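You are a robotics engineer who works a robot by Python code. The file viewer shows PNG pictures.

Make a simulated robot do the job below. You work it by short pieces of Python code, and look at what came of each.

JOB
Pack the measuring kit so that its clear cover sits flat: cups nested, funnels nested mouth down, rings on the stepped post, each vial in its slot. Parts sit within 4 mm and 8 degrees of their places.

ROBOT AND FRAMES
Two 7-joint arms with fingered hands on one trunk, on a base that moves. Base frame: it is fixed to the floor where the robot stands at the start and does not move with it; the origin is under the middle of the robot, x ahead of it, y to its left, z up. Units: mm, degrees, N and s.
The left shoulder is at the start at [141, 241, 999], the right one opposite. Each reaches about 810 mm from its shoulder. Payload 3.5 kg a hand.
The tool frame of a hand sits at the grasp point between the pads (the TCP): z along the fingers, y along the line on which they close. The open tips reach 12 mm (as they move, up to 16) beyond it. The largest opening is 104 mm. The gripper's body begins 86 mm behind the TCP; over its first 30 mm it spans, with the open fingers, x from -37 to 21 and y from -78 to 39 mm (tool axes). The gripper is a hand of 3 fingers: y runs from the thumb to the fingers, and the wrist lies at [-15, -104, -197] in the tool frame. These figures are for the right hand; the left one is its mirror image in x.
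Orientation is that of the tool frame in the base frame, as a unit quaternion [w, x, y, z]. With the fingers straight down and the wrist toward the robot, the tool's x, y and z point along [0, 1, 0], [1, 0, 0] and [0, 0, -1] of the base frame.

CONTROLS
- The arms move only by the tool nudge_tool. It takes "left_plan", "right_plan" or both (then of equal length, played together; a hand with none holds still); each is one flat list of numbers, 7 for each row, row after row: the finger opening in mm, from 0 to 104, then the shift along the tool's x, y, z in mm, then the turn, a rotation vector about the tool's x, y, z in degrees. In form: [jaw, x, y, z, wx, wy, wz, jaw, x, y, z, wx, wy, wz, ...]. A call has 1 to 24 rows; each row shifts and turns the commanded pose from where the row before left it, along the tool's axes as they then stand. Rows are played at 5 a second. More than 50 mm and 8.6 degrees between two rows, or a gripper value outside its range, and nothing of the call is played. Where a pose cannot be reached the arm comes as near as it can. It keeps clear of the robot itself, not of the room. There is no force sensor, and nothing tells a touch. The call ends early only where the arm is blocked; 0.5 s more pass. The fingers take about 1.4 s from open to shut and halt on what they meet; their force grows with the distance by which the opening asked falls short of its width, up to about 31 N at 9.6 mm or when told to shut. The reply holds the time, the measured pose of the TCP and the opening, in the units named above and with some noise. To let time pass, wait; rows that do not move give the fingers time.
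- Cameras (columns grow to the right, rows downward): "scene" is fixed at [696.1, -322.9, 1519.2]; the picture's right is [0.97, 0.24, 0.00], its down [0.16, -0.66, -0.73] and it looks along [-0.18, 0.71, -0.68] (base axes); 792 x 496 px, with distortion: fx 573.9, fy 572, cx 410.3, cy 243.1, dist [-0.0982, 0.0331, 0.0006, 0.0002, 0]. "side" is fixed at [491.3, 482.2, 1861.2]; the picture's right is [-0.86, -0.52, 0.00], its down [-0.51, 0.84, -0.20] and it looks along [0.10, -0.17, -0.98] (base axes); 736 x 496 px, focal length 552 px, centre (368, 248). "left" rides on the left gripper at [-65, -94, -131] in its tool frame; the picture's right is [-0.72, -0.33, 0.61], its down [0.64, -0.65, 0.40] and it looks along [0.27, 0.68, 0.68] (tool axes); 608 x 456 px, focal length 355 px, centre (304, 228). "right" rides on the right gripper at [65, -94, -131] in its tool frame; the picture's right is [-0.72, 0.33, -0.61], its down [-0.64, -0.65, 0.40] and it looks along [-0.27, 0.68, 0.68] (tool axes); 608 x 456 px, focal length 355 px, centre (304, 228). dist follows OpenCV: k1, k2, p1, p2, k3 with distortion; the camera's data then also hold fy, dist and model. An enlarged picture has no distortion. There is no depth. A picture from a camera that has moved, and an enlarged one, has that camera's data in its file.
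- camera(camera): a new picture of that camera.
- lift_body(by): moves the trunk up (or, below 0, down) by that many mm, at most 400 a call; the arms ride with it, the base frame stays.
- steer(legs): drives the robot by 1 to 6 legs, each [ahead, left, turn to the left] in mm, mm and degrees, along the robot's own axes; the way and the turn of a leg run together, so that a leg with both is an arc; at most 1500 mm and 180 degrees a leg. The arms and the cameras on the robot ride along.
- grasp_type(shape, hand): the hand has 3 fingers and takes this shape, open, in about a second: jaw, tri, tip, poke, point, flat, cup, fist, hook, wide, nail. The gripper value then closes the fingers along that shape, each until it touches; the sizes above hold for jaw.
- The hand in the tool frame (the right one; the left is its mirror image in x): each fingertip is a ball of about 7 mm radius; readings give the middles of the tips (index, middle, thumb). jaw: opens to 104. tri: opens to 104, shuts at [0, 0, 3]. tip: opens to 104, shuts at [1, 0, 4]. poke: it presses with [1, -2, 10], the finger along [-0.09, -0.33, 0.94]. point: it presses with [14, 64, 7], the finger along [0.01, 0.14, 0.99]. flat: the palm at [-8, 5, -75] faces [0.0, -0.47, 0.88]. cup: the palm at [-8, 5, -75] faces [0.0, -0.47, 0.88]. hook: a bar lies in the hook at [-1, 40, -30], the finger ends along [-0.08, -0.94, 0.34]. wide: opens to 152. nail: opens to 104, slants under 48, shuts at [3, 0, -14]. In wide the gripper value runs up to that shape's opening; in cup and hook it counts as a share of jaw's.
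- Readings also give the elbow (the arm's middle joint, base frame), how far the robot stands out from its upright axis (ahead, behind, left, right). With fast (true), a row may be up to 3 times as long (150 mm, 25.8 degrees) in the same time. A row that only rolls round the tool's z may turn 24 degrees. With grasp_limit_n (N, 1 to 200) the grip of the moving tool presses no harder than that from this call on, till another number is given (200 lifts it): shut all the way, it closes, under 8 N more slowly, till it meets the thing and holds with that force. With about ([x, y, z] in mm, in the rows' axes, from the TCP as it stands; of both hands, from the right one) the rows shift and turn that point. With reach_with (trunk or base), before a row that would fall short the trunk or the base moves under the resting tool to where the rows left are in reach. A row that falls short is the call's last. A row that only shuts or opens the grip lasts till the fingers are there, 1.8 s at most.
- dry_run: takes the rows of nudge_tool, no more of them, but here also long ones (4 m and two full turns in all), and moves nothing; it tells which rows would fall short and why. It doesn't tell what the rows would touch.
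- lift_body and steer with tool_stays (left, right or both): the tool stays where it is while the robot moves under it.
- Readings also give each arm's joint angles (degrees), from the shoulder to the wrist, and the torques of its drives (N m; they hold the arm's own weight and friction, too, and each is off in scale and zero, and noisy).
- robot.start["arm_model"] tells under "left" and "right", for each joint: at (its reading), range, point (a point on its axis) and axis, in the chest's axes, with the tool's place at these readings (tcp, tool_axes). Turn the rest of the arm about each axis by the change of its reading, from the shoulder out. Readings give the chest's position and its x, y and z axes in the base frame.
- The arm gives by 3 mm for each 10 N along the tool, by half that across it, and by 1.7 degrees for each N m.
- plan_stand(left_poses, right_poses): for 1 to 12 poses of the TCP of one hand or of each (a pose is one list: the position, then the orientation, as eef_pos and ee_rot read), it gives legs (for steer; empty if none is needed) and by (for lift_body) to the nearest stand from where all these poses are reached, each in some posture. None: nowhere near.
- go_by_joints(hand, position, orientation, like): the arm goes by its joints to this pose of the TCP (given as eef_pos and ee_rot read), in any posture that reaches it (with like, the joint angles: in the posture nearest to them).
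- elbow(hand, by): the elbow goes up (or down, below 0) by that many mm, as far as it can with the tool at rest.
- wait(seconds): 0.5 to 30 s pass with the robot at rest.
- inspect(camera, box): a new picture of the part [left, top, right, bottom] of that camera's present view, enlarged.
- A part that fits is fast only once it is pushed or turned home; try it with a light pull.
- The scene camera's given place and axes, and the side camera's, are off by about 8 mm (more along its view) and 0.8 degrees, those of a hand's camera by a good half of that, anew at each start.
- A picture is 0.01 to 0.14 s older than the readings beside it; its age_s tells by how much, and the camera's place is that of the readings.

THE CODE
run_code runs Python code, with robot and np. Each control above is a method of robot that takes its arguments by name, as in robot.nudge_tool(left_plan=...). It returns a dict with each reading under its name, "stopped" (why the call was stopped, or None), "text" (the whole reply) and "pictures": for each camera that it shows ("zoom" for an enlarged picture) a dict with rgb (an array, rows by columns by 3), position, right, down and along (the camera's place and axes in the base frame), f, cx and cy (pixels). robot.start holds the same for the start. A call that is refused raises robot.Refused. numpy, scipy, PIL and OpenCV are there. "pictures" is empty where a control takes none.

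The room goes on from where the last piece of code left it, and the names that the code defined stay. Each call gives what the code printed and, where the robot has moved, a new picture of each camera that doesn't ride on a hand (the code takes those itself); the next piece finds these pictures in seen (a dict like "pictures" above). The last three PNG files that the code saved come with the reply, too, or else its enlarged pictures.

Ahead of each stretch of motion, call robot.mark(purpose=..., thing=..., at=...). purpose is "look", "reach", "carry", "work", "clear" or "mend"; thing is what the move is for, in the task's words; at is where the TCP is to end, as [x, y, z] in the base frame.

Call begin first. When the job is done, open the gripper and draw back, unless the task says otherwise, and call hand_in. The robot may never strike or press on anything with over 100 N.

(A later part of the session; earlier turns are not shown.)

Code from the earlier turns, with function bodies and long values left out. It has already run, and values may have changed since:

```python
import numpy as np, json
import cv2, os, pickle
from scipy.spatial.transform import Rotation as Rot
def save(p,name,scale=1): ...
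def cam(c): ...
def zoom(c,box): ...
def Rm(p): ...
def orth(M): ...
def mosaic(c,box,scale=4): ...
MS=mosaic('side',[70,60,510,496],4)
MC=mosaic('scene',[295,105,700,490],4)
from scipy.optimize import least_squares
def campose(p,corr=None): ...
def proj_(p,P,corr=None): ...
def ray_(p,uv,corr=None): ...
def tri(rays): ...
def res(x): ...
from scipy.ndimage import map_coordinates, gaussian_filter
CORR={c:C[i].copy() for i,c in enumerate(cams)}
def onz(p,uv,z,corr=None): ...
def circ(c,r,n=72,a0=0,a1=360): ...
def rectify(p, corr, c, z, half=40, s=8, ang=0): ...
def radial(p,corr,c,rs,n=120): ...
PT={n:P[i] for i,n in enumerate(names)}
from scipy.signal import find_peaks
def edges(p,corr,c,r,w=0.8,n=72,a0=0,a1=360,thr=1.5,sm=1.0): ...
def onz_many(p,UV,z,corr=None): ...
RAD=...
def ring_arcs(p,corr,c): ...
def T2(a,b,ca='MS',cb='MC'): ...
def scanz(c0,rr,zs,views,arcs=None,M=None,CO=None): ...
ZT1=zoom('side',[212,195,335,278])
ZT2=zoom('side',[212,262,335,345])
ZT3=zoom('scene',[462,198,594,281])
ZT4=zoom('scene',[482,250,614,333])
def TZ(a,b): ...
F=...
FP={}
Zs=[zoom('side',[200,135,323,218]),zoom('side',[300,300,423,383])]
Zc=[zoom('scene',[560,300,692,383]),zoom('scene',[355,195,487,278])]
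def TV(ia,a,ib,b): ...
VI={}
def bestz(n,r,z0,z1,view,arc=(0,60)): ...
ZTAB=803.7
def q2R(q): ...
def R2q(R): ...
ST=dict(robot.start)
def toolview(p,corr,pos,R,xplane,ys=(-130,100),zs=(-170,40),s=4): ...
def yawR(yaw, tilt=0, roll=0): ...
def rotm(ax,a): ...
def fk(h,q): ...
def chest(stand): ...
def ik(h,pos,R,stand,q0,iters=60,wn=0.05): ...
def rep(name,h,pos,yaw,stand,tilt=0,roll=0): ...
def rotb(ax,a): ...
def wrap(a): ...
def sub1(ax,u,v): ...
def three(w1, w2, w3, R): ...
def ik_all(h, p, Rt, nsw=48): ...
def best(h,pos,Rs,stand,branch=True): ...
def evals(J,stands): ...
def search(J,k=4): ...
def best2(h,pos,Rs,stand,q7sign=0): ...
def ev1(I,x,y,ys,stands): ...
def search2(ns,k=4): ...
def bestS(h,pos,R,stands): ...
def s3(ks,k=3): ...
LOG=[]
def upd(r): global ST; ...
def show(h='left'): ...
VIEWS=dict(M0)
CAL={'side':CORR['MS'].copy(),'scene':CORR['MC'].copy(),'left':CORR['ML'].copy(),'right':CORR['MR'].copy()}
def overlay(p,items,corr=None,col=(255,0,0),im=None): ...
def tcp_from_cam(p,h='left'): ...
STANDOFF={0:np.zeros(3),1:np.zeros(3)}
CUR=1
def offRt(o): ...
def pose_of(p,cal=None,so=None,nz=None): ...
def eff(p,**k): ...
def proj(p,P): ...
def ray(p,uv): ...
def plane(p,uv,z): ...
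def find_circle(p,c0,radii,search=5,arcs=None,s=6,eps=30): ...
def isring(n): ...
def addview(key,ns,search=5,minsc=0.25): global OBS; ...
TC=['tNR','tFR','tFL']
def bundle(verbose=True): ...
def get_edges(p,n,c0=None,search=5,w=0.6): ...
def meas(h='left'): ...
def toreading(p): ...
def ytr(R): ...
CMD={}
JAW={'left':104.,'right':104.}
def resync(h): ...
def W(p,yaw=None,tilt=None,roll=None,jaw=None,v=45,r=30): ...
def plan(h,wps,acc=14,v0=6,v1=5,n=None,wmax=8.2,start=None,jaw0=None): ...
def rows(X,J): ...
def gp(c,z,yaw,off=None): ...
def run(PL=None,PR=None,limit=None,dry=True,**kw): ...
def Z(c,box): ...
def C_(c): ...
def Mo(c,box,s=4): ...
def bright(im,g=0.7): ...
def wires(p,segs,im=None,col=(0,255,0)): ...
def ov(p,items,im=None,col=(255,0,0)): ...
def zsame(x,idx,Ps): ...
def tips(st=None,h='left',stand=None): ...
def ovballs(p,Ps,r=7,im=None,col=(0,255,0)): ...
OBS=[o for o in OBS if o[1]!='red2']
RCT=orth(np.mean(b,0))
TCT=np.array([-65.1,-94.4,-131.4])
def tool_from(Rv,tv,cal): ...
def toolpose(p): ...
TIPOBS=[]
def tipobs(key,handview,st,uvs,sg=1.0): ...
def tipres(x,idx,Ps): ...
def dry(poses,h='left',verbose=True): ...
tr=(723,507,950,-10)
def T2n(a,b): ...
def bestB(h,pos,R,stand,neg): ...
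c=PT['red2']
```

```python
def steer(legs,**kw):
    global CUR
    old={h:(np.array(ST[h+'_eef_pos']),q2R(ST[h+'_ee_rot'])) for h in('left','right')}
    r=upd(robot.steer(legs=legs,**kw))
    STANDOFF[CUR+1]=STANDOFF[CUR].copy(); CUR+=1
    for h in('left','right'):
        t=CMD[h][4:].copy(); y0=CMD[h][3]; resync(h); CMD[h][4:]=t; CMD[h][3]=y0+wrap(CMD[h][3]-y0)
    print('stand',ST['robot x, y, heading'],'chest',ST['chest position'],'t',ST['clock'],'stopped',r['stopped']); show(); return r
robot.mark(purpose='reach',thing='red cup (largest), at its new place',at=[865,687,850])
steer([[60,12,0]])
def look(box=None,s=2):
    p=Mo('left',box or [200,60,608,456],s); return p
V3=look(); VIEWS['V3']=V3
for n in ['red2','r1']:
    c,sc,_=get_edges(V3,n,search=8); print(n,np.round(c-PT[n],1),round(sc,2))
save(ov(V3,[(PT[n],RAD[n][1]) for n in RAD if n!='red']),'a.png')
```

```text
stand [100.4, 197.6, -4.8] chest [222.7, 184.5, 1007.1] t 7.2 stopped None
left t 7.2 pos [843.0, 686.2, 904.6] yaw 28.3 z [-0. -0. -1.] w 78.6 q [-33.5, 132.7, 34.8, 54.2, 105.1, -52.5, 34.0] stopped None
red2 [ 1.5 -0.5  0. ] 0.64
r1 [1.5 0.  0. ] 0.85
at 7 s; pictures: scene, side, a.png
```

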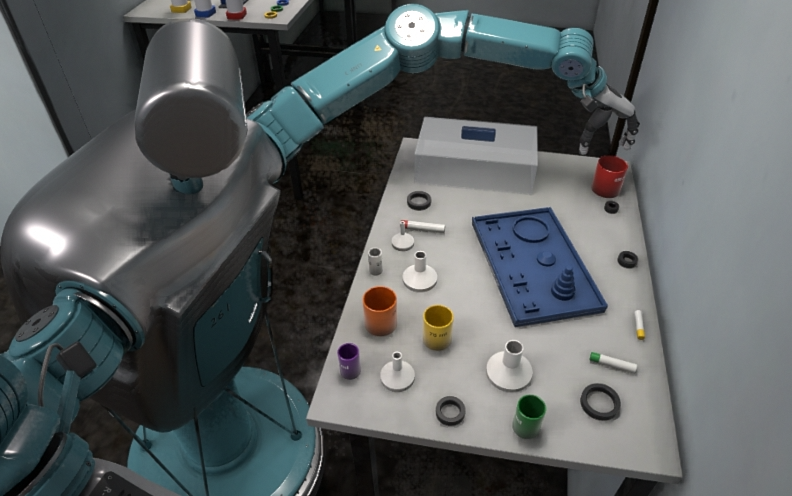

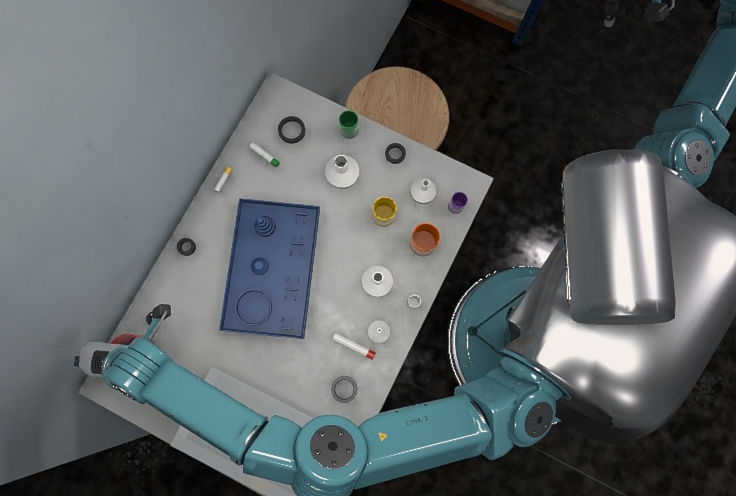

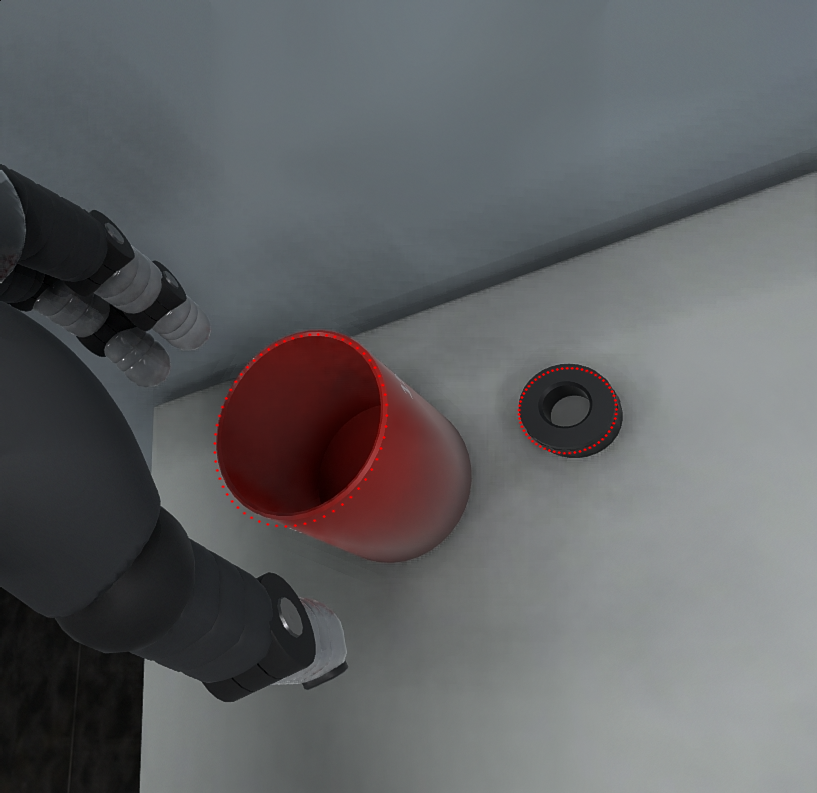

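```python
def localize(p,ns,search=6,sxy=3.0,sz=0.8,minsc=0.35,verbose=True):
    p['nz']=np.zeros(6); EE=[]
    for n in ns:
        c,sc,out=get_edges(p,n,search=search)
        if verbose: print('  ',n,np.round(c-PT[n],1)[:2],round(sc,2),end='')
        if sc>minsc: EE+=[(n,k,e) for k,e in enumerate(out) if len(e)>5]
    def res(x):
        e_=eff(p,nz=x); r=[x/np.array([sxy,sxy,sz,.06,.06,.06])]
        for n,k,e in EE:
            X=onz_many(e_,e,PT[n][2]); d=(np.hypot(*(X[:,:2]-PT[n][:2]).T)-RAD[n][k])/0.2; r.append(np.sign(d)*np.sqrt(2*(np.sqrt(1+d*d)-1))*0.3)
        return np.concatenate(r)
    s=least_squares(res,np.zeros(6)); p['nz']=s.x; pos,R=toolpose(p); t=np.r_[pos,ytr(R)]
    if verbose: print('\n   nz',s.x,'cost',round(s.cost,1),'tool',t,'tool-cmd',t-CMD['left'])
    return t
def setpos(t,w=1.0,z=True):
    k=3 if z else 2; CMD['left'][:k]+=w*(t[:k]-CMD['left'][:k])
t=localize(V3,['red2','r1']); setpos(t)
c=PT['red2']
PL=plan('left',[W(gp(c,893,43),43,v=20,r=15),W(gp(c,853,43),v=16)])
print(np.round(PL[0],1))
robot.mark(purpose='reach',thing='red cup (largest)',at=list(toreading(gp(c,853,43))))
r=run(PL)
def grip(jaw,limit=None,n=1):
    X=np.array([CMD['left']]*(n+1)); return run((X,[jaw]*n),limit=limit,dry=False)
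p=look(); t=localize(p,['red2','r1']); R=yawR(*t[3:]); print('cup in tool',R.T@(PT['red2']-t[:3]))
save(ov(p,[(PT[n],RAD[n][1]) for n in RAD if n!='red']),'a.png')
```

```text
red2 [ 1.5 -0.5] 0.64   r1 [1.5 0. ] 0.85
   nz [-1.92 -0.02  0.73 -0.    0.    0.  ] cost 2.8 tool [841.52 685.43 906.01  28.17  -0.03   0.03] tool-cmd [-2.04  0.36  1.41 -0.02 -0.03  0.03]
[[841.5 685.4 906.   28.2   0.    0. ]
 [850.6 685.6 901.3  33.6   0.    0. ]
 [862.7 685.8 891.7  40.8   0.    0. ]
 [866.5 685.8 877.   43.    0.    0. ]
 [866.5 685.8 862.5  43.    0.    0. ]
 [866.5 685.8 853.   43.    0.    0. ]]
left t 8.6 cmd [866.5  685.82 853.    43.     0.     0.  ] meas-cmd [-0.85 -1.7  -2.4  -0.14 -0.14  0.32] w 78.6 
   q [-45.2, 140.7, 32.7, 43.9, 104.9, -52.1, 50.3] elbow [506.8, 581.5, 1082.7] chest z 1007.2
   red2 [ 0.7 -2. ] 0.32   r1 [ 1.2 -1.2] 0.78
   nz [-1.04  1.05  0.15  0.    0.   -0.  ] cost 1.9 tool [865.65 686.64 850.6   42.96   0.07   0.37] tool-cmd [-0.85  0.82 -2.4  -0.04  0.07  0.37]
cup in tool [  0.93   0.09 -16.35]
at 9 s; pictures: scene, side, a.png
```

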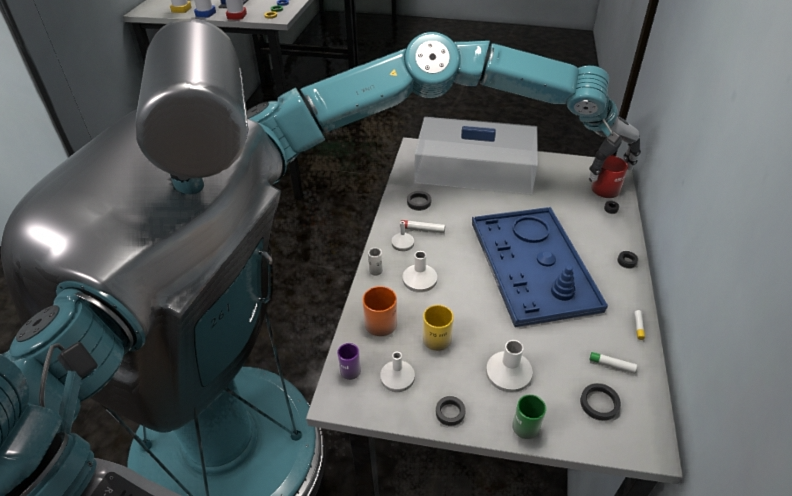

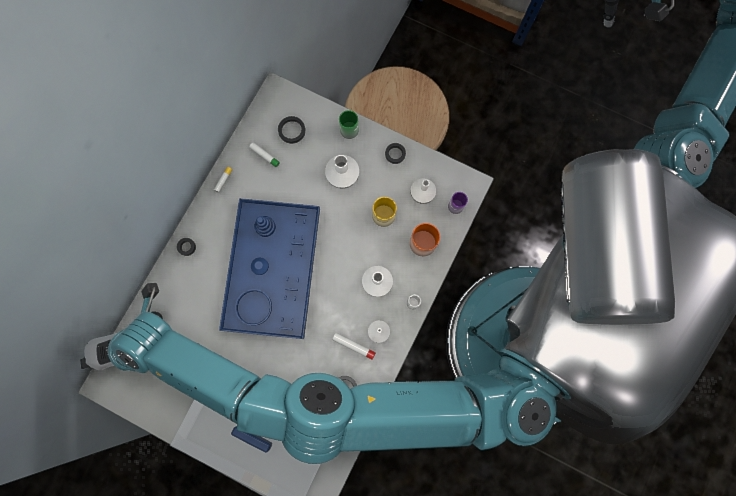

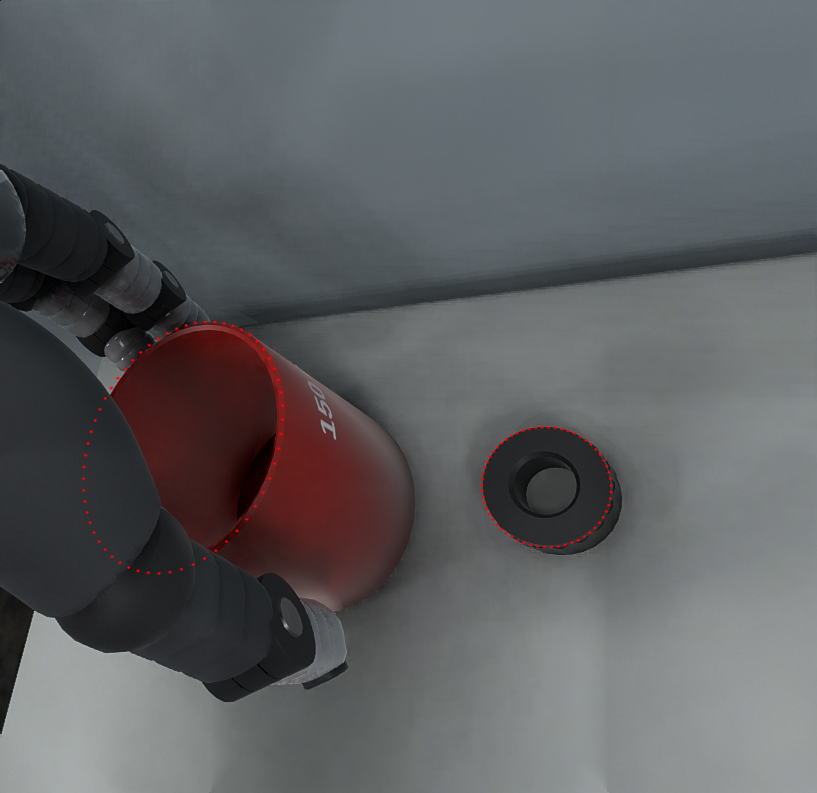

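```python
r=grip(0,limit=10); print(ST['left_fingertips'])
def circ3(p,n,c0,R0=None,w=0.7,arc=None):
    """centre of a level circle of known radii in 3-D from several pictures"""
    ps=p if isinstance(p,list) else [p]; c=np.array(c0,float)
    for it in range(2):
        EE=[]
        for q in ps:
            cc,sc,out=get_edges(q,n,c0=c,search=4 if it==0 else 1.0,w=w)
            EE+=[(eff(q),k,e) for k,e in enumerate(out) if len(e)>3]
        def res(x):
            r=[np.array([(x[2]-c0[2])/5])]
            for e_,k,e in EE:
                X=onz_many(e_,e,x[2]); d=(np.hypot(*(X[:,:2]-x[:2]).T)-RAD[n][k])/0.15; r.append(np.sign(d)*np.sqrt(np.log1p(d*d)))
            return np.concatenate(r)
        c=least_squares(res,np.r_[cc[:2],c[2]]).x
    return c
p=look(); t=localize(p,['r1']); R=yawR(*t[3:])
zc=Z('scene',[545,110,677,215])
c1=circ3([p,zc],'red2',PT['red2']); print(c1,c1-PT['red2'],R.T@(c1-t[:3]))
save(ov(p,[(c1,RAD['red2'][1])]),'a.png'); save(ov(zc,[(c1,RAD['red2'][1])],bright(zc['rgb'])),'b.png',1.5)
SS=np.array(np.meshgrid(np.arange(-60,161,10),np.arange(0,400,10),np.arange(-20,16,5),indexing='ij')).reshape(3,-1).T.astype(float)
anyy=np.arange(-100,31,10)
search(dict(orange=(510,230,anyy),yellow=(604,221,anyy),green=(756,102,anyy),purple=(492,132,anyy),white=(468,343,anyy),ring=(723,507,anyy),f1=(497,424,anyy),f2=(562,138,anyy),f3=(548,342,anyy),f4=(722,187,anyy),cone=(757,435,np.arange(-30,31,10))),8)
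```

```text
left t 10.1 cmd [866.5  685.82 853.    43.     0.     0.  ] meas-cmd [-0.95 -1.7  -1.9  -0.14 -0.2   0.16] w 54.5 
   q [-45.1, 140.7, 32.7, 43.9, 105.0, -52.1, 50.3] elbow [506.8, 581.5, 1082.7] chest z 1007.2
[[-6.5, 35.0, 3.7], [10.7, 34.1, 4.9], [0.3, -34.7, 3.7]]
   r1 [ 1.2 -1.7] 0.79
   nz [-1.1   1.47  0.22 -0.    0.   -0.  ] cost 1.8 tool [865.6  687.07 851.12  42.95   0.08   0.32] tool-cmd [-0.9   1.25 -1.88 -0.05  0.08  0.32]
[865.13 686.43 867.58] [-0.01 -0.86  0.62] [ -0.06  -0.76 -16.46]
[-20.  50. -10.] 36 {'orange': (37, -80), 'yellow': (42, -40), 'green': (39, -10), 'purple': (39, -90), 'white': (36, -70), 'ring': (36, 20), 'f1': (39, -40), 'f2': (44, -70), 'f3': (44, -50), 'f4': (45, -40), 'cone': (36, 20)}
[-10.  40. -10.] 35 {'orange': (36, -80), 'yellow': (42, -40), 'green': (42, -20), 'purple': (37, -100), 'white': (35, -70), 'ring': (39, 20), 'f1': (38, -40), 'f2': (43, -70), 'f3': (43, -50), 'f4': (45, -40), 'cone': (36, 10)}
[ 0. 40. -5.] 34 {'orange': (39, -80), 'yellow': (44, -50), 'green': (39, -20), 'purple': (39, -90), 'white': (34, -70), 'ring': (40, 10), 'f1': (41, -40), 'f2': (44, -60), 'f3': (44, -50), 'f4': (45, -30), 'cone': (38, 20)}
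[20. 30.  0.] 34 {'orange': (39, -80), 'yellow': (44, -60), 'green': (37, -10), 'purple': (39, -90), 'white': (34, -70), 'ring': (39, 20), 'f1': (41, -40), 'f2': (45, -60), 'f3': (40, -40), 'f4': (45, -40), 'cone': (38, 20)}
[-40.  70. -15.] 34 {'orange': (37, -80), 'yellow': (41, -60), 'green': (39, 0), 'purple': (40, -90), 'white': (34, -70), 'ring': (37, 20), 'f1': (37, -50), 'f2': (43, -60), 'f3': (43, -50), 'f4': (44, -30), 'cone': (35, 20)}
[-20.  60. -10.] 34 {'orange': (37, -80), 'yellow': (43, -40), 'green': (38, -10), 'purple': (39, -90), 'white': (34, -70), 'ring': (37, 20), 'f1': (39, -40), 'f2': (43, -70), 'f3': (44, -50), 'f4': (45, -40), 'cone': (37, 20)}
[20. 20.  0.] 34 {'orange': (38, -80), 'yellow': (44, -50), 'green': (38, -10), 'purple': (39, -90), 'white': (34, -70), 'ring': (38, 20), 'f1': (41, -40), 'f2': (45, -60), 'f3': (41, -40), 'f4': (45, -40), 'cone': (37, 30)}
[-40.  80. -15.] 34 {'orange': (37, -80), 'yellow': (41, -50), 'green': (37, -10), 'purple': (40, -90), 'white': (34, -70), 'ring': (36, 20), 'f1': (38, -50), 'f2': (43, -70), 'f3': (43, -50), 'f4': (44, -30), 'cone': (35, 20)}
at 10 s; pictures: scene, side, a.png, b.png
```

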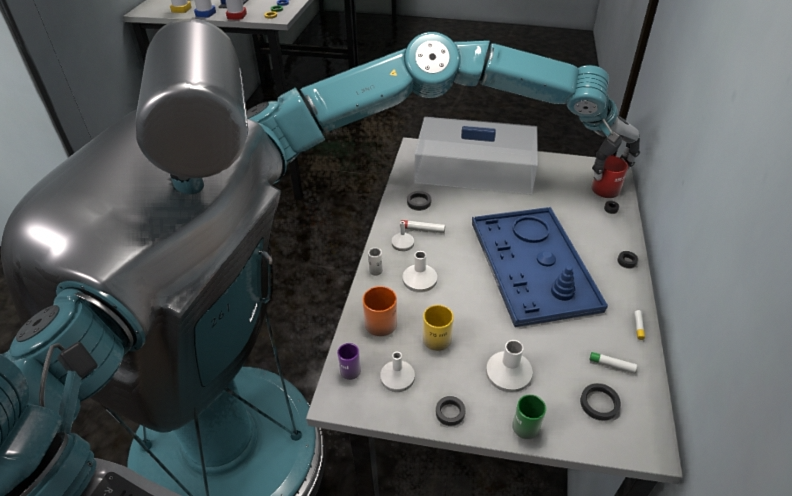

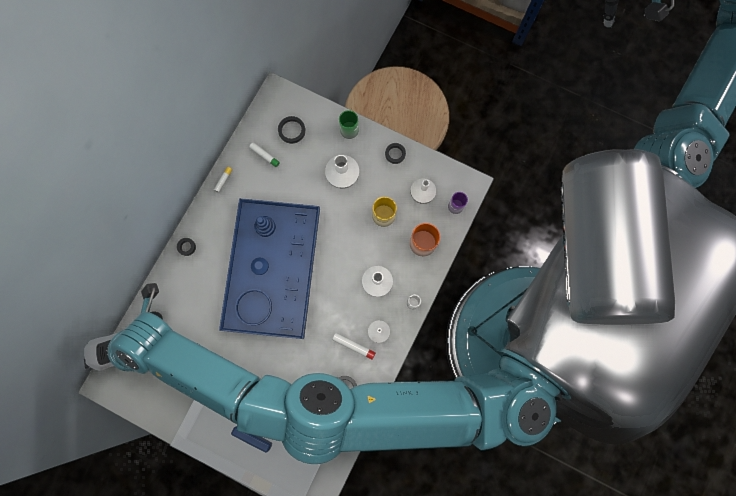

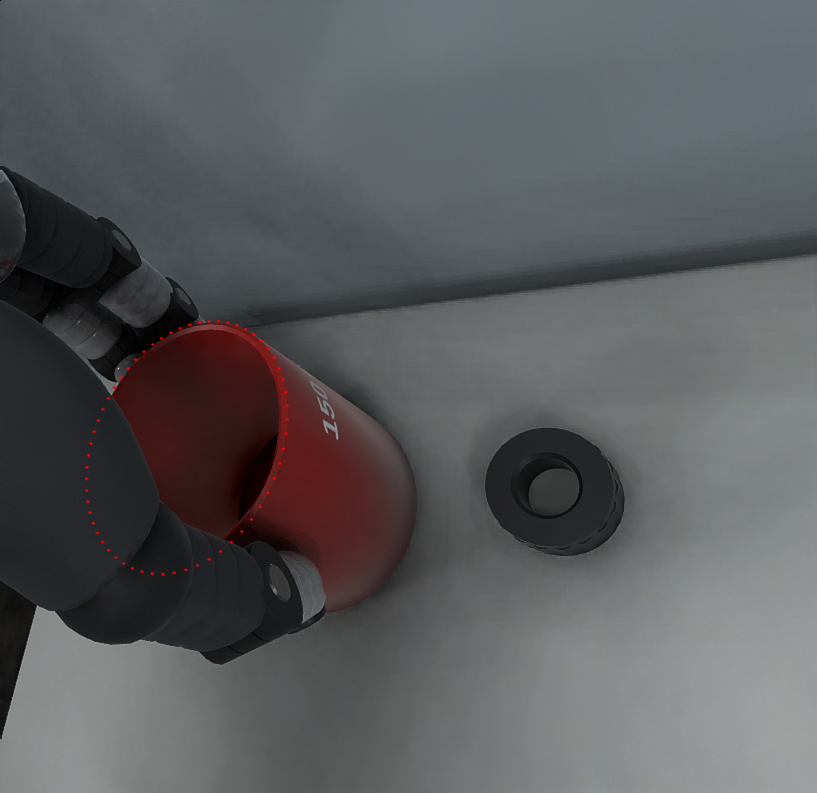

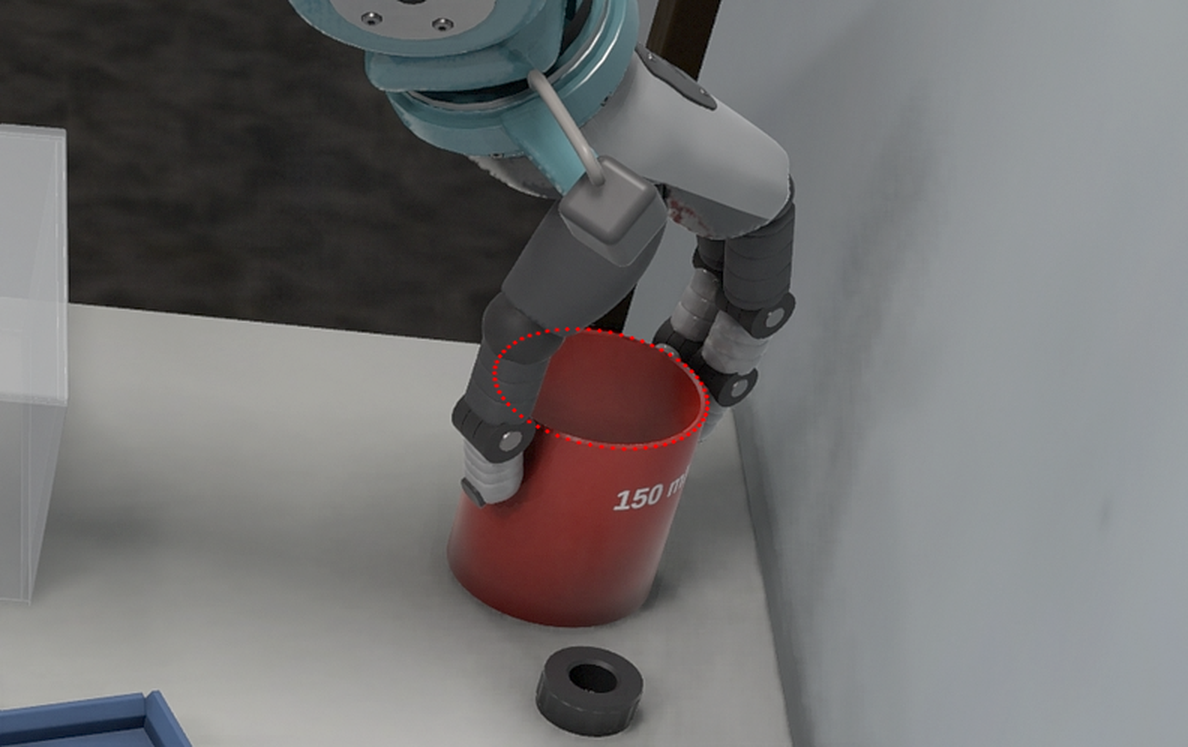

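```python
def refresh_tray():
    global FP,VI,ZTAB
    for z_ in (ZT1,ZT2,*Zs): z_['name']='side'
    for z_ in (ZT3,ZT4,*Zc): z_['name']='scene'
    CORR['MS']=CAL['side']; CORR['MC']=CAL['scene']
    F['B2o']=((674,893),(453,497)); F['B2i']=((769,903),(354,510))
    for k,v in F.items(): FP[k],e=TZ(*v)
    PT['cone']=FP['cone']; PT['post']=FP['post']
    for n,(i,a,b,c_,d_) in dict(yellow=(0,(267,296),(720,333),(149,500),(690,118)),green=(0,(697,267),(273,494),(463,85),(677,608)),red=(1,(665,1246),(410,1008),(310,1071),(804,1052))).items():
        VI[n]=(TV(i,a,i,b),TV(i,c_,i,d_))
    ZTAB=PT['r4'][2]-10.65
refresh_tray(); print(ZTAB,PT['cone'],PT['post'],PT['ring'])
CMD['left'][:3]=t[:3]
robot.mark(purpose='carry',thing='red cup to its ring in the tray',at=list(toreading([723,507,860])))
p0=CMD['left'][:3]
run(plan('left',[W(p0+[0,0,30],v=20,r=14),W(p0+[-25,-15,46],35)]))
a=np.radians(-4.8); d=np.array([-105,-153.]); leg=[d[0]*np.cos(a)+d[1]*np.sin(a),-d[0]*np.sin(a)+d[1]*np.cos(a),0]
steer([[float(x) for x in leg]])
p=look([200,0,608,456]); save(ov(p,[(PT[n],RAD[n][1]) for n in RAD if n not in('red','red2')]),'a.png')
zc=Z('scene',[465,120,597,260]); save(bright(zc['rgb']),'b.png',1.5)
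```

```text
801.5131203435111 [757.05 434.44 825.66] [790.91 363.08 870.24] [723.37 506.75 819.01]
left t 11.6 cmd [840.6  672.07 897.12  35.     0.     0.  ] meas-cmd [ 4.52 -1.21  0.58  0.02 -0.    0.  ] w 53.1 
   q [-32.6, 135.2, 31.5, 57.9, 101.3, -53.2, 47.2] elbow [471.8, 608.6, 1120.9] chest z 1007.2
stand [-3.3, 42.9, -5.1] chest [119.2, 33.9, 1008.0] t 13.3 stopped None
left t 13.3 pos [738.9, 520.8, 896.9] yaw 35.1 z [ 0.  0. -1.] w 53.1 q [-32.6, 135.2, 31.6, 57.8, 101.3, -53.3, 47.1] stopped None
at 13 s; pictures: scene, side, a.png, b.png
```

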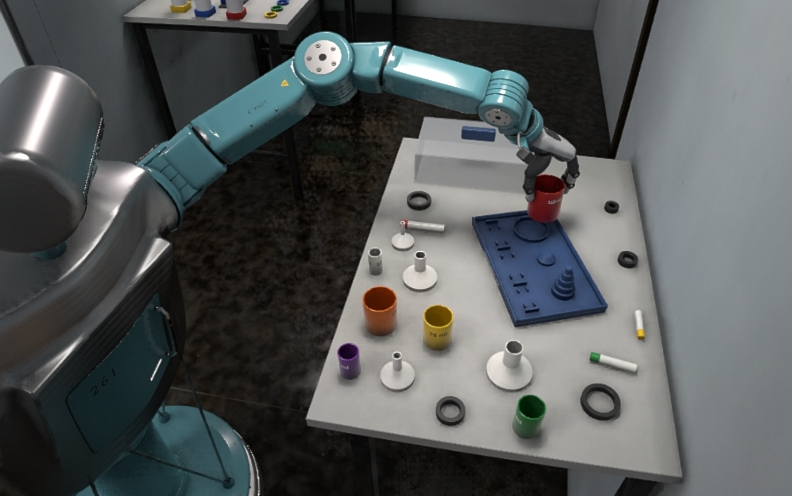

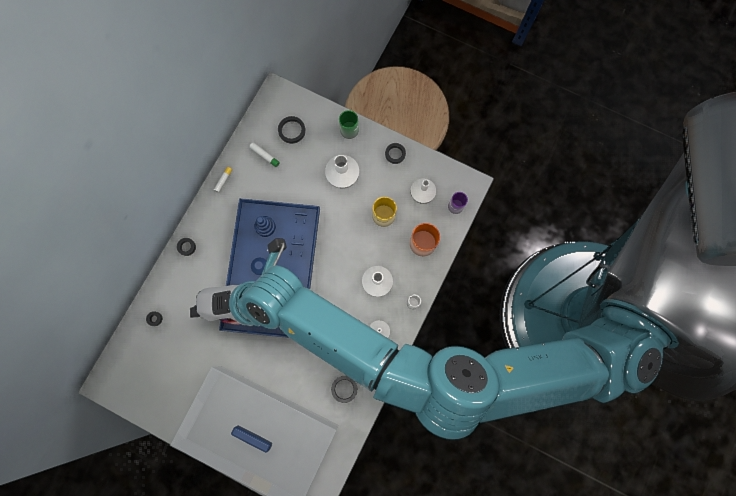

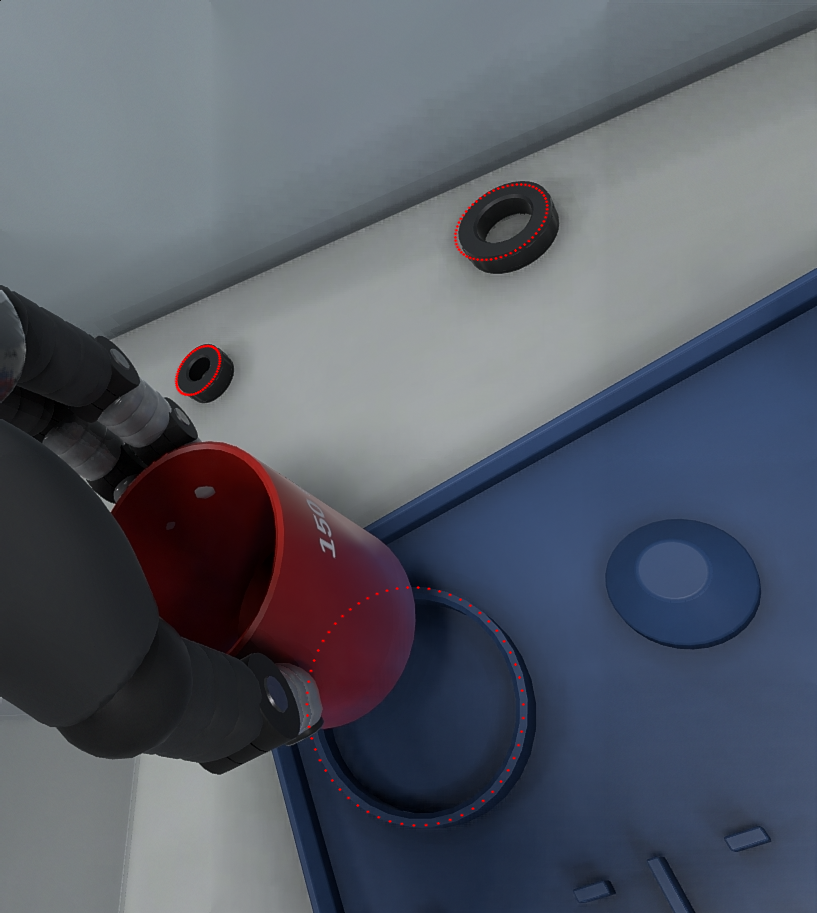

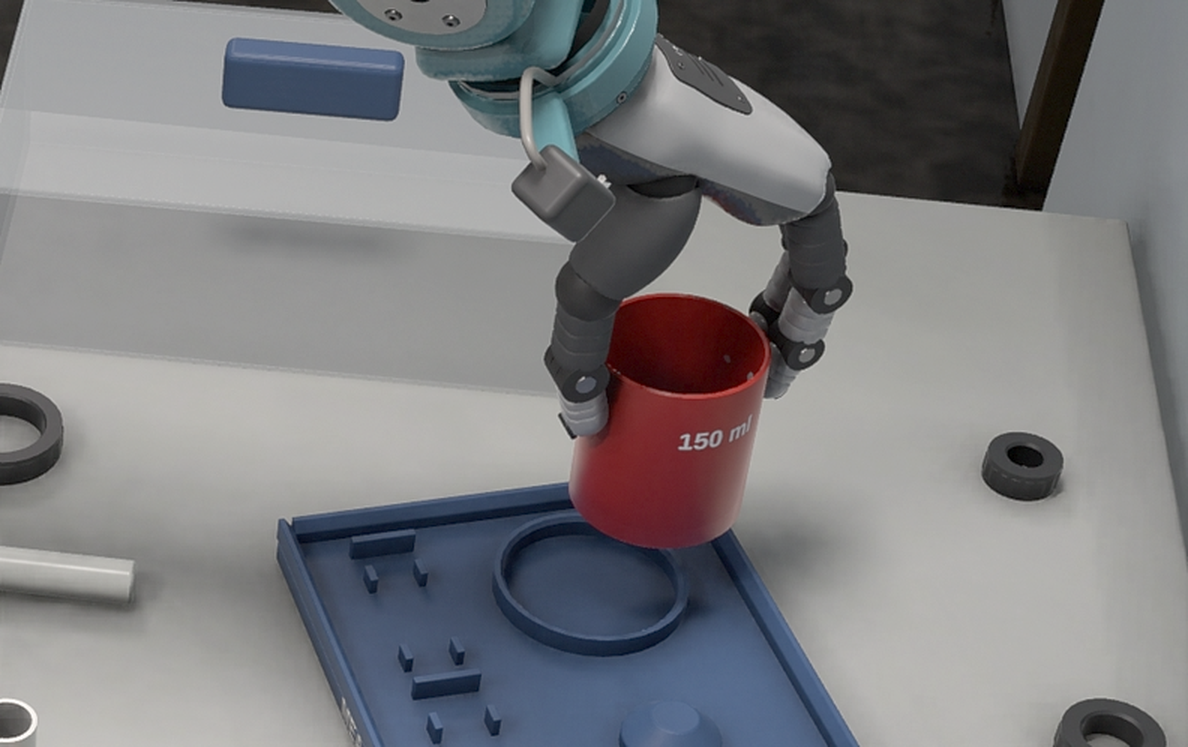

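```python
V5=Mo('left',[230,60,608,456],3); VIEWS['V5']=V5
S5=Mo('scene',[465,150,665,335],6); VIEWS['S5']=S5
def axisR(a,b): return rotm([1,0,0],np.radians(-b))@rotm([0,1,0],np.radians(a))   # axis leans a deg toward +x, b deg toward +y
def contour(model,x,campos,n=48):
    """model: list of ('c',z,r,arc) circles and ('l',z0,r0,z1,r1) side lines; x=(cx,cy,cz,a,b)"""
    R=axisR(x[3],x[4]); cl=R.T@(campos-x[:3]); az=np.arctan2(cl[1],cl[0]); dist=np.hypot(cl[0],cl[1]); Ps=[];Ts=[];ids=[]
    for i,m in enumerate(model):
        if m[0]=='c':
            hw={'all':180,'near':72,'far':72}[m[3]] if isinstance(m[3],str) else m[3][1]; c0={'all':0,'near':0,'far':180}[m[3]] if isinstance(m[3],str) else m[3][0]
            k=max(8,int(n*hw/180)); a=az+np.radians(c0+(np.arange(k)+.5)/k*2*hw-hw)
            Ps.append(np.c_[m[2]*np.cos(a),m[2]*np.sin(a),np.full(k,m[1])]); Ts.append(np.c_[-np.sin(a),np.cos(a),np.zeros(k)]); ids+=[i]*k
        else:
            for sg in(1,-1):
                k=12; a=az+sg*np.arccos(min(1,m[2]/dist)); z=np.linspace(m[1],m[3],k+2)[1:-1]
                Ps.append(np.c_[np.full(k,m[2]*np.cos(a)),np.full(k,m[2]*np.sin(a)),z]); Ts.append(np.tile([0,0,1.],(k,1))); ids+=[i]*k
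    return np.vstack(Ps)@R.T+x[:3],np.vstack(Ts)@R.T,np.array(ids)
def seek(p,e,Pw,Tw,w,thr=6,mask=None):
    u=proj_(e,Pw); tt=proj_(e,Pw+0.1*Tw)-u; tt/=np.linalg.norm(tt,axis=1)[:,None]; nn=np.c_[-tt[:,1],tt[:,0]]
    sc=e['f']/((Pw-e['position'])@e['along']); ss=np.arange(-w-0.6,w+0.6,0.05)
    if '_f' not in p: p['_f']=p['rgb'].astype(np.float32)
    im=0
    for o in(-0.4,0,0.4):
        uv=u[None]+ss[:,None,None]*(nn*sc[:,None])[None]+o*(tt*sc[:,None])[None]-0.5
        im=im+cv2.remap(p['_f'],uv[...,0].astype(np.float32),uv[...,1].astype(np.float32),cv2.INTER_CUBIC,borderMode=cv2.BORDER_REPLICATE)/3
    g=np.linalg.norm(np.gradient(gaussian_filter(im,(2.5,0,0)),axis=0),axis=2)*20
    H,Wd=p['rgb'].shape[:2]; out=np.full(len(u),np.nan)
    for j in range(len(u)):
        if not(3<u[j,0]<Wd-3 and 3<u[j,1]<H-3): continue
        if mask is not None and not mask(p,u[j]): continue
        pk,_=find_peaks(g[:,j],height=thr); pk=[i for i in pk if abs(ss[i])<=w]
        if pk: out[j]=ss[max(pk,key=lambda i:np.sqrt(g[i,j])*np.exp(-0.5*(ss[i]/(0.7*w))**2))]
    return u+(out*sc)[:,None]*nn,nn,sc,~np.isnan(out)
def fitrev(ps,model,x0,sig0=(5,5,3,3,3),ws=(2.0,1.2,0.7,0.5),mask=None,verbose=True,thr=6):
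    x=np.array(x0,float); x0=x.copy(); es=[eff(p) for p in ps]
    for w in ws:
        ms=[]
        for p,e in zip(ps,es):
            Pw,Tw,ids=contour(model,x,e['position']); ms.append(seek(p,e,Pw,Tw,w,mask=mask,thr=thr))
        s0=max(0.12,w/4)
        def raw(x): return [(((proj_(e,contour(model,x,e['position'])[0])-m[0])*m[1]).sum(1)/m[2])[m[3]] for e,m in zip(es,ms)]
        def res(x):
            d=np.concatenate(raw(x))/s0; return np.r_[np.sign(d)*np.sqrt(np.log1p(d*d))*0.5,(x-x0)/sig0]
        x=least_squares(res,x).x
    if verbose: print('   fit',x,'inliers',[f'{(np.abs(d)<0.3).sum()}/{len(m[3])}' for d,m in zip(raw(x),ms)])
    return x
def ovm(p,model,x,im=None,col=(255,255,0)):
    im=(bright(p['rgb']) if im is None else im).copy(); e=eff(p)
    for u in proj_(e,contour(model,np.r_[x,0,0][:5],e['position'],72)[0])-0.5:
        if abs(u).max()<5000: cv2.circle(im,(int(u[0]*16),int(u[1]*16)),14,col,-1,cv2.LINE_AA,4)
    return im
def cupmodel(n):
    h=PT[n][2]-ZTAB; ri,ro=RAD[n]; return [('c',0,ri,'all'),('c',0,ro,'all'),('c',-h+0.4,ro,'near'),('l',0,ro,-h,ro)]
RINGM=[('c',0,31.06,'all'),('c',0,34.35,'all')]
OBS=[o for o in OBS if o[1]!='ring' or o[0] in('MS','MC')]
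addview('V5',['ring','r1','r2'],search=4,minsc=0.15); addview('S5',['r1','r2'],search=1); addview('V3',['red2','r1'],search=2)
bundle(False); refresh_tray(); print(PT['ring'],RAD['ring'],STANDOFF,V5['nz'],CAL['left'],ZTAB)
tp,Rt=toolpose(V5); print('tool',tp,ytr(Rt),'cmd',CMD['left'])
x=fitrev([V5,S5],cupmodel('red'),np.r_[tp+Rt@[0.9,0,-16.4],0,0]); print(Rt.T@(x[:3]-tp))
RINGM=[('c',0,RAD['ring'][0],'all'),('c',0,RAD['ring'][1],'all')]
save(ovm(V5,RINGM,PT['ring'],ovm(V5,cupmodel('red'),x),(0,255,0)),'a.png'); save(ovm(S5,RINGM,PT['ring'],ovm(S5,cupmodel('red'),x),(0,255,0)),'b.png')
```

```text
V5 ring [-0.2 -1.2] 0.44 [34, 37]
V5 r1 [ 1.  -0.3] 0.77 [27, 30]
V5 r2 [ 0.8 -1.3] 0.65 [30, 30]
S5 r1 [0. 0.] 0.86 [30, 30]
S5 r2 [0. 0.] 0.75 [30, 30]
V3 red2 [0. 0.] 0.66 [44, 48]
V3 r1 [0. 0.] 0.87 [30, 30]
[723.32 506.71 819.12] [np.float64(31.067082228599194), np.float64(34.33688357851679)] {0: array([ 0.17,  0.14, -0.  ]), 1: array([ 0.03, -0.93, -0.11]), 2: array([-1.89, -1.07, -0.09]), 3: array([ 0.49,  0.6 , -0.04])} [ 0.    0.01 -0.96  0.03 -0.03 -0.01] [-0.51  3.84 -3.65 -0.21 -0.27 -0.29] 801.6568558256006
tool [738.32 521.08 897.98] [35.02  0.04  0.07] cmd [739.13 519.87 896.9   35.02   0.     0.  ]
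   fit [738.31 522.33 912.97  -1.33   0.43] inliers ['90/139', '114/139']
[  1.05   0.72 -14.99]
at 13 s; pictures: a.png, b.png
```

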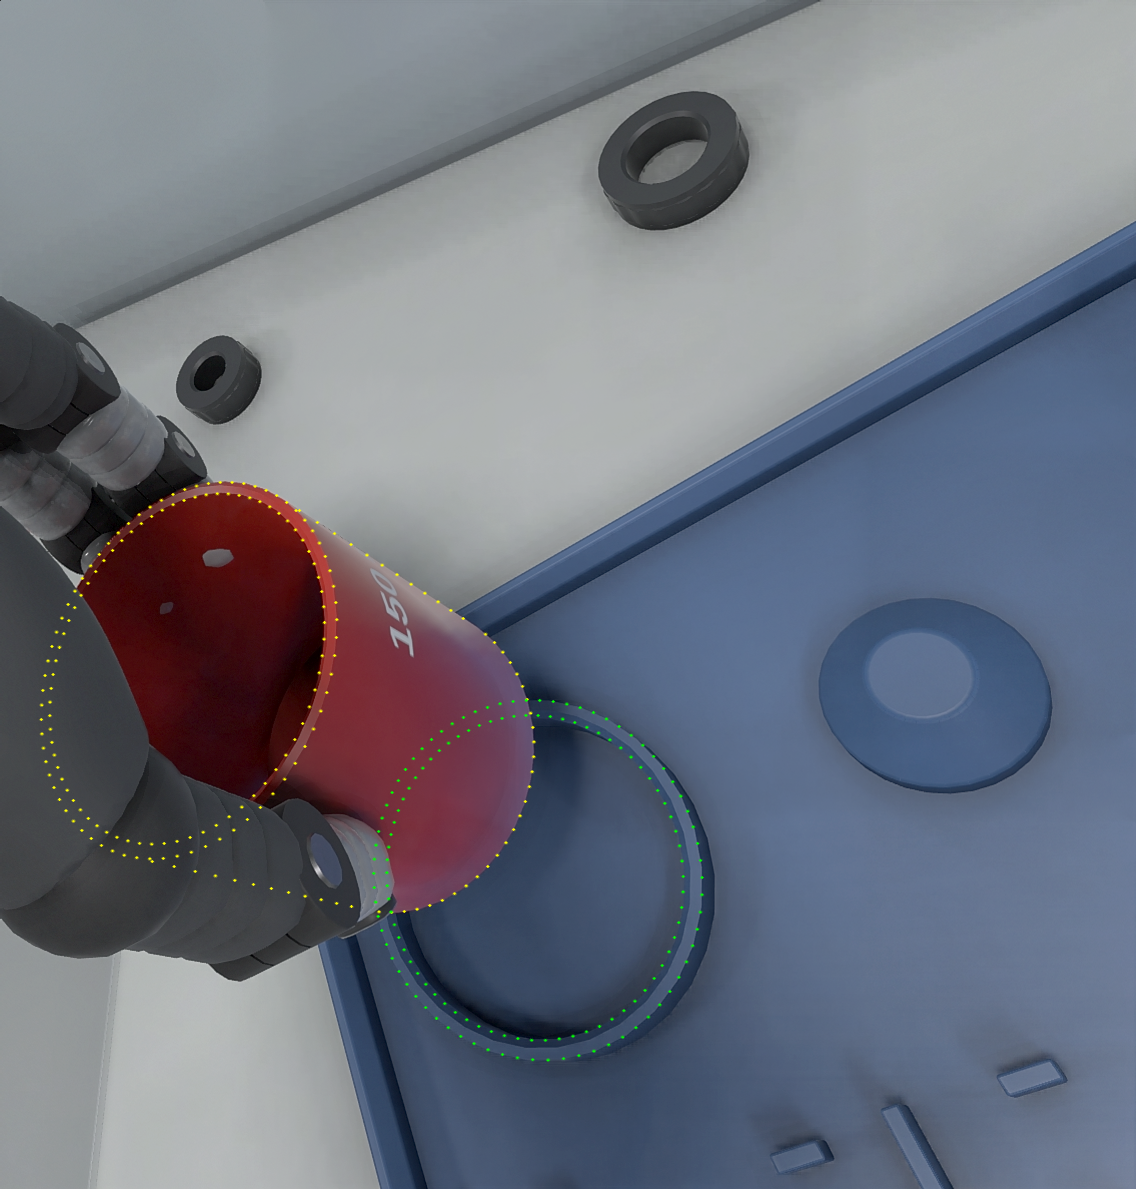

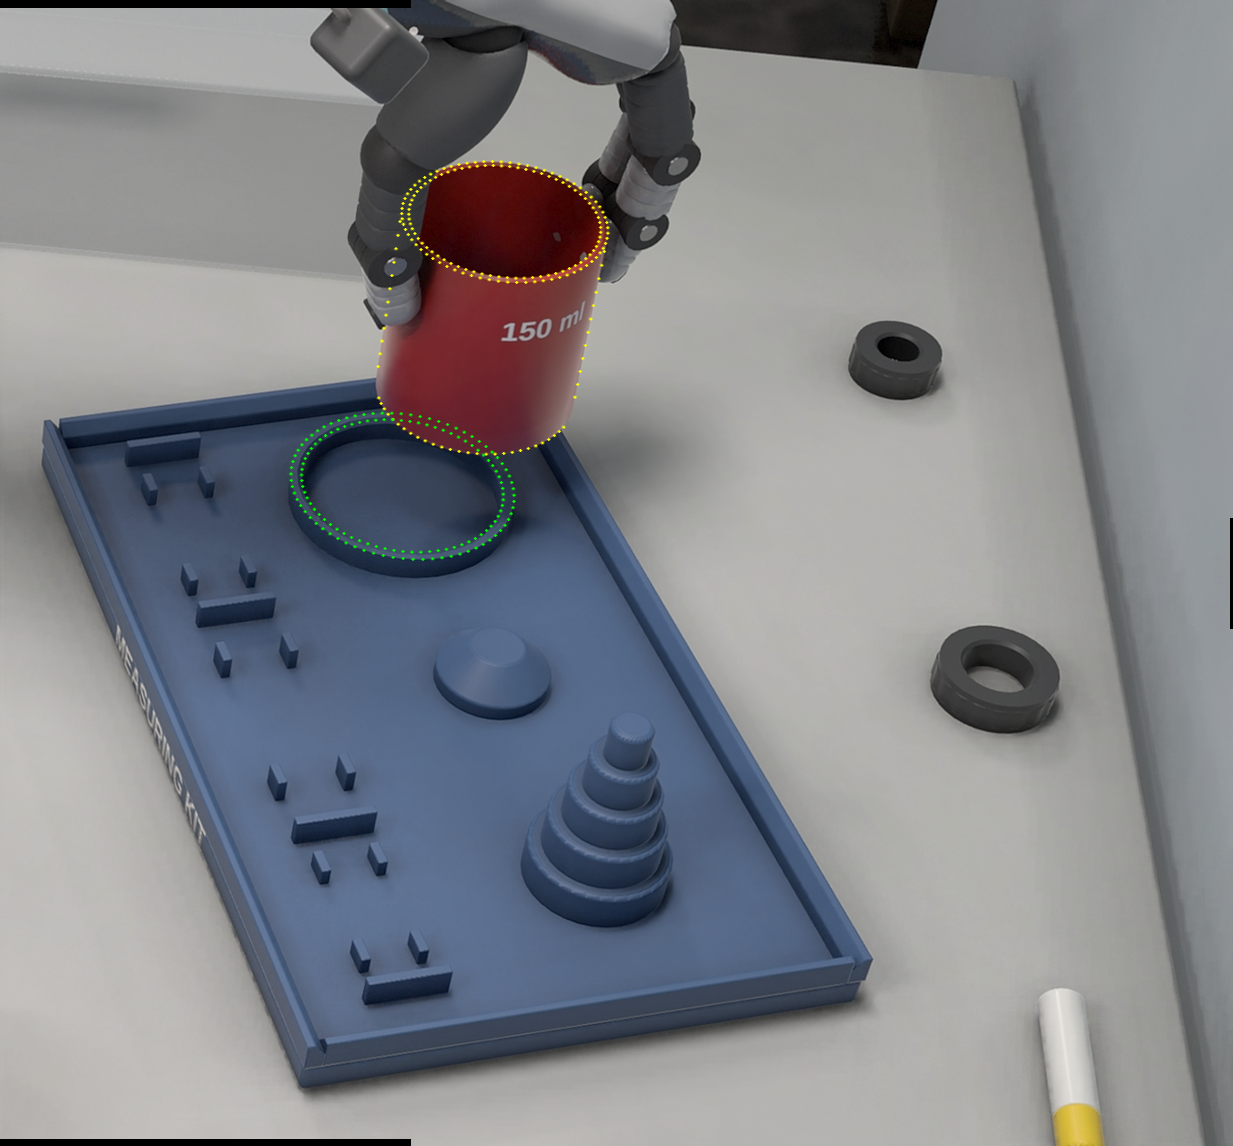

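```python
def edgez(p,c,r,z0,z1,hw=55,far=False):
    e=eff(p); zs=np.arange(z0,z1,0.1); a=np.radians(ring_arcs(e,None,c)+180*far+np.linspace(-hw,hw,40))
    Pp=np.stack(np.broadcast_arrays((c[0]+r*np.cos(a))[None],(c[1]+r*np.sin(a))[None],zs[:,None]),-1); uv=proj_(e,Pp)-0.5
    im=cv2.remap(p['rgb'].astype(np.float32),uv[...,0].astype(np.float32),uv[...,1].astype(np.float32),cv2.INTER_CUBIC).mean(1)
    g=np.linalg.norm(np.gradient(gaussian_filter(im,(2,0)),axis=0),axis=1); pk,_=find_peaks(g,prominence=0.1)
    return [(round(float(zs[i]),1),round(float(g[i]),1)) for i in sorted(pk,key=lambda i:-g[i])[:3]]
print(edgez(S5,PT['ring'],RAD['ring'][1],806,816),edgez(S5,PT['ring'],RAD['ring'][0],806,816,30,True),edgez(V5,PT['ring'],RAD['ring'][0],806,816,30,True))
def aligned(x,h,target,dyaw=0,level=1.0):
    """hand pose that stands the held thing (top centre and lean x, height h) upright with its foot at target"""
    Ro=axisR(x[3],x[4]); foot=x[:3]+Ro@[0,0,-h]; D=rotm([0,0,1],np.radians(dyaw))@axisR(x[3]*level,x[4]*level).T
    c=CMD['left']; p=np.array(target,float)+D@(c[:3]-foot); a=ytr(D@yawR(*c[3:])); a[0]=c[3]+wrap(a[0]-c[3]); return np.r_[p,a]
def WP(s,dz=0,**k): return W(s[:3]+[0,0,dz],s[3],s[4],s[5],**k)
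def foot(x,h): return x[:3]+axisR(x[3],x[4])@[0,0,-h]
def carried(x,c0,c1):
    D=yawR(*c1[3:])@yawR(*c0[3:]).T; ax=D@axisR(x[3],x[4])[:,2]
    return np.r_[c1[:3]+D@(x[:3]-c0[:3]),np.degrees(np.arcsin(ax[0])),np.degrees(np.arcsin(ax[1]))]
HT={n:PT[n][2]-ZTAB for n in ['red','orange','yellow','green','purple','white','f1','f2','f3','f4']}; print(HT)
CMD['left'][:3]=tp
AX=PT['ring'][:2].copy(); h=HT['red']
g=aligned(x,h,[*AX,823.5],dyaw=-10); c0=CMD['left'].copy()
run(plan('left',[WP(g,12,v=16,r=10),WP(g,v=8)],v1=3))
def survey(ns,model,x0,sbox,verbose=True,mask=None,hbox=(230,60,608,456),**k):
    global Vh,Sc
    Vh=Mo('left',list(hbox),3); t=localize(Vh,ns,search=4,minsc=0.25,sxy=2.0); Sc=Mo('scene',sbox,6)
    x=fitrev([Vh,Sc],model,x0,mask=mask,**k); return t,x
t,x=survey(['ring','r1','r2'],cupmodel('red'),carried(x,c0,g),[470,160,600,260]); print('foot',foot(x,h),'off',foot(x,h)[:2]-AX)
save(ovm(Vh,RINGM,PT['ring'],ovm(Vh,cupmodel('red'),x),(0,255,0)),'a.png'); save(ovm(Sc,RINGM,PT['ring'],ovm(Sc,cupmodel('red'),x),(0,255,0)),'b.png')
```

```text
[(811.3, 5.6), (809.5, 0.6), (812.3, 0.6)] [(811.0, 2.0), (812.3, 1.9), (806.4, 0.5)] []
{'red': np.float64(65.4006974062388), 'orange': np.float64(61.46597681867013), 'yellow': np.float64(57.482914975580115), 'green': np.float64(53.49253294516973), 'purple': np.float64(49.52589644485806), 'white': np.float64(45.56083132205151), 'f1': np.float64(51.57000461320922), 'f2': np.float64(55.57493401094803), 'f3': np.float64(59.52748445331997), 'f4': np.float64(63.4986113519783)}
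left t 14.7 cmd [722.79 505.64 873.91  25.02  -0.84   1.12] meas-cmd [ 0.96 -1.06 -0.81  0.11 -0.07 -0.33] w 53.1 
   q [-30.6, 130.5, 31.5, 66.8, 99.2, -49.0, 41.9] elbow [349.5, 476.1, 1116.0] chest z 1008.0
   ring [3.  2.7] 0.33   r1 [ 2.7 -1.8] 0.07   r2 [0.  1.2] 0.8
   nz [-3.35 -2.96  1.9  -0.01  0.09  0.15] cost 24.4 tool [720.75 502.85 875.03  25.41  -0.71   0.86] tool-cmd [-2.04 -2.79  1.13  0.39  0.13 -0.26]
   fit [723.35 505.95 889.11  -0.09   0.34] inliers ['55/139', '126/139']
foot [723.45 505.56 823.71] off [ 0.14 -1.14]
at 15 s; pictures: scene, side, a.png, b.png
```

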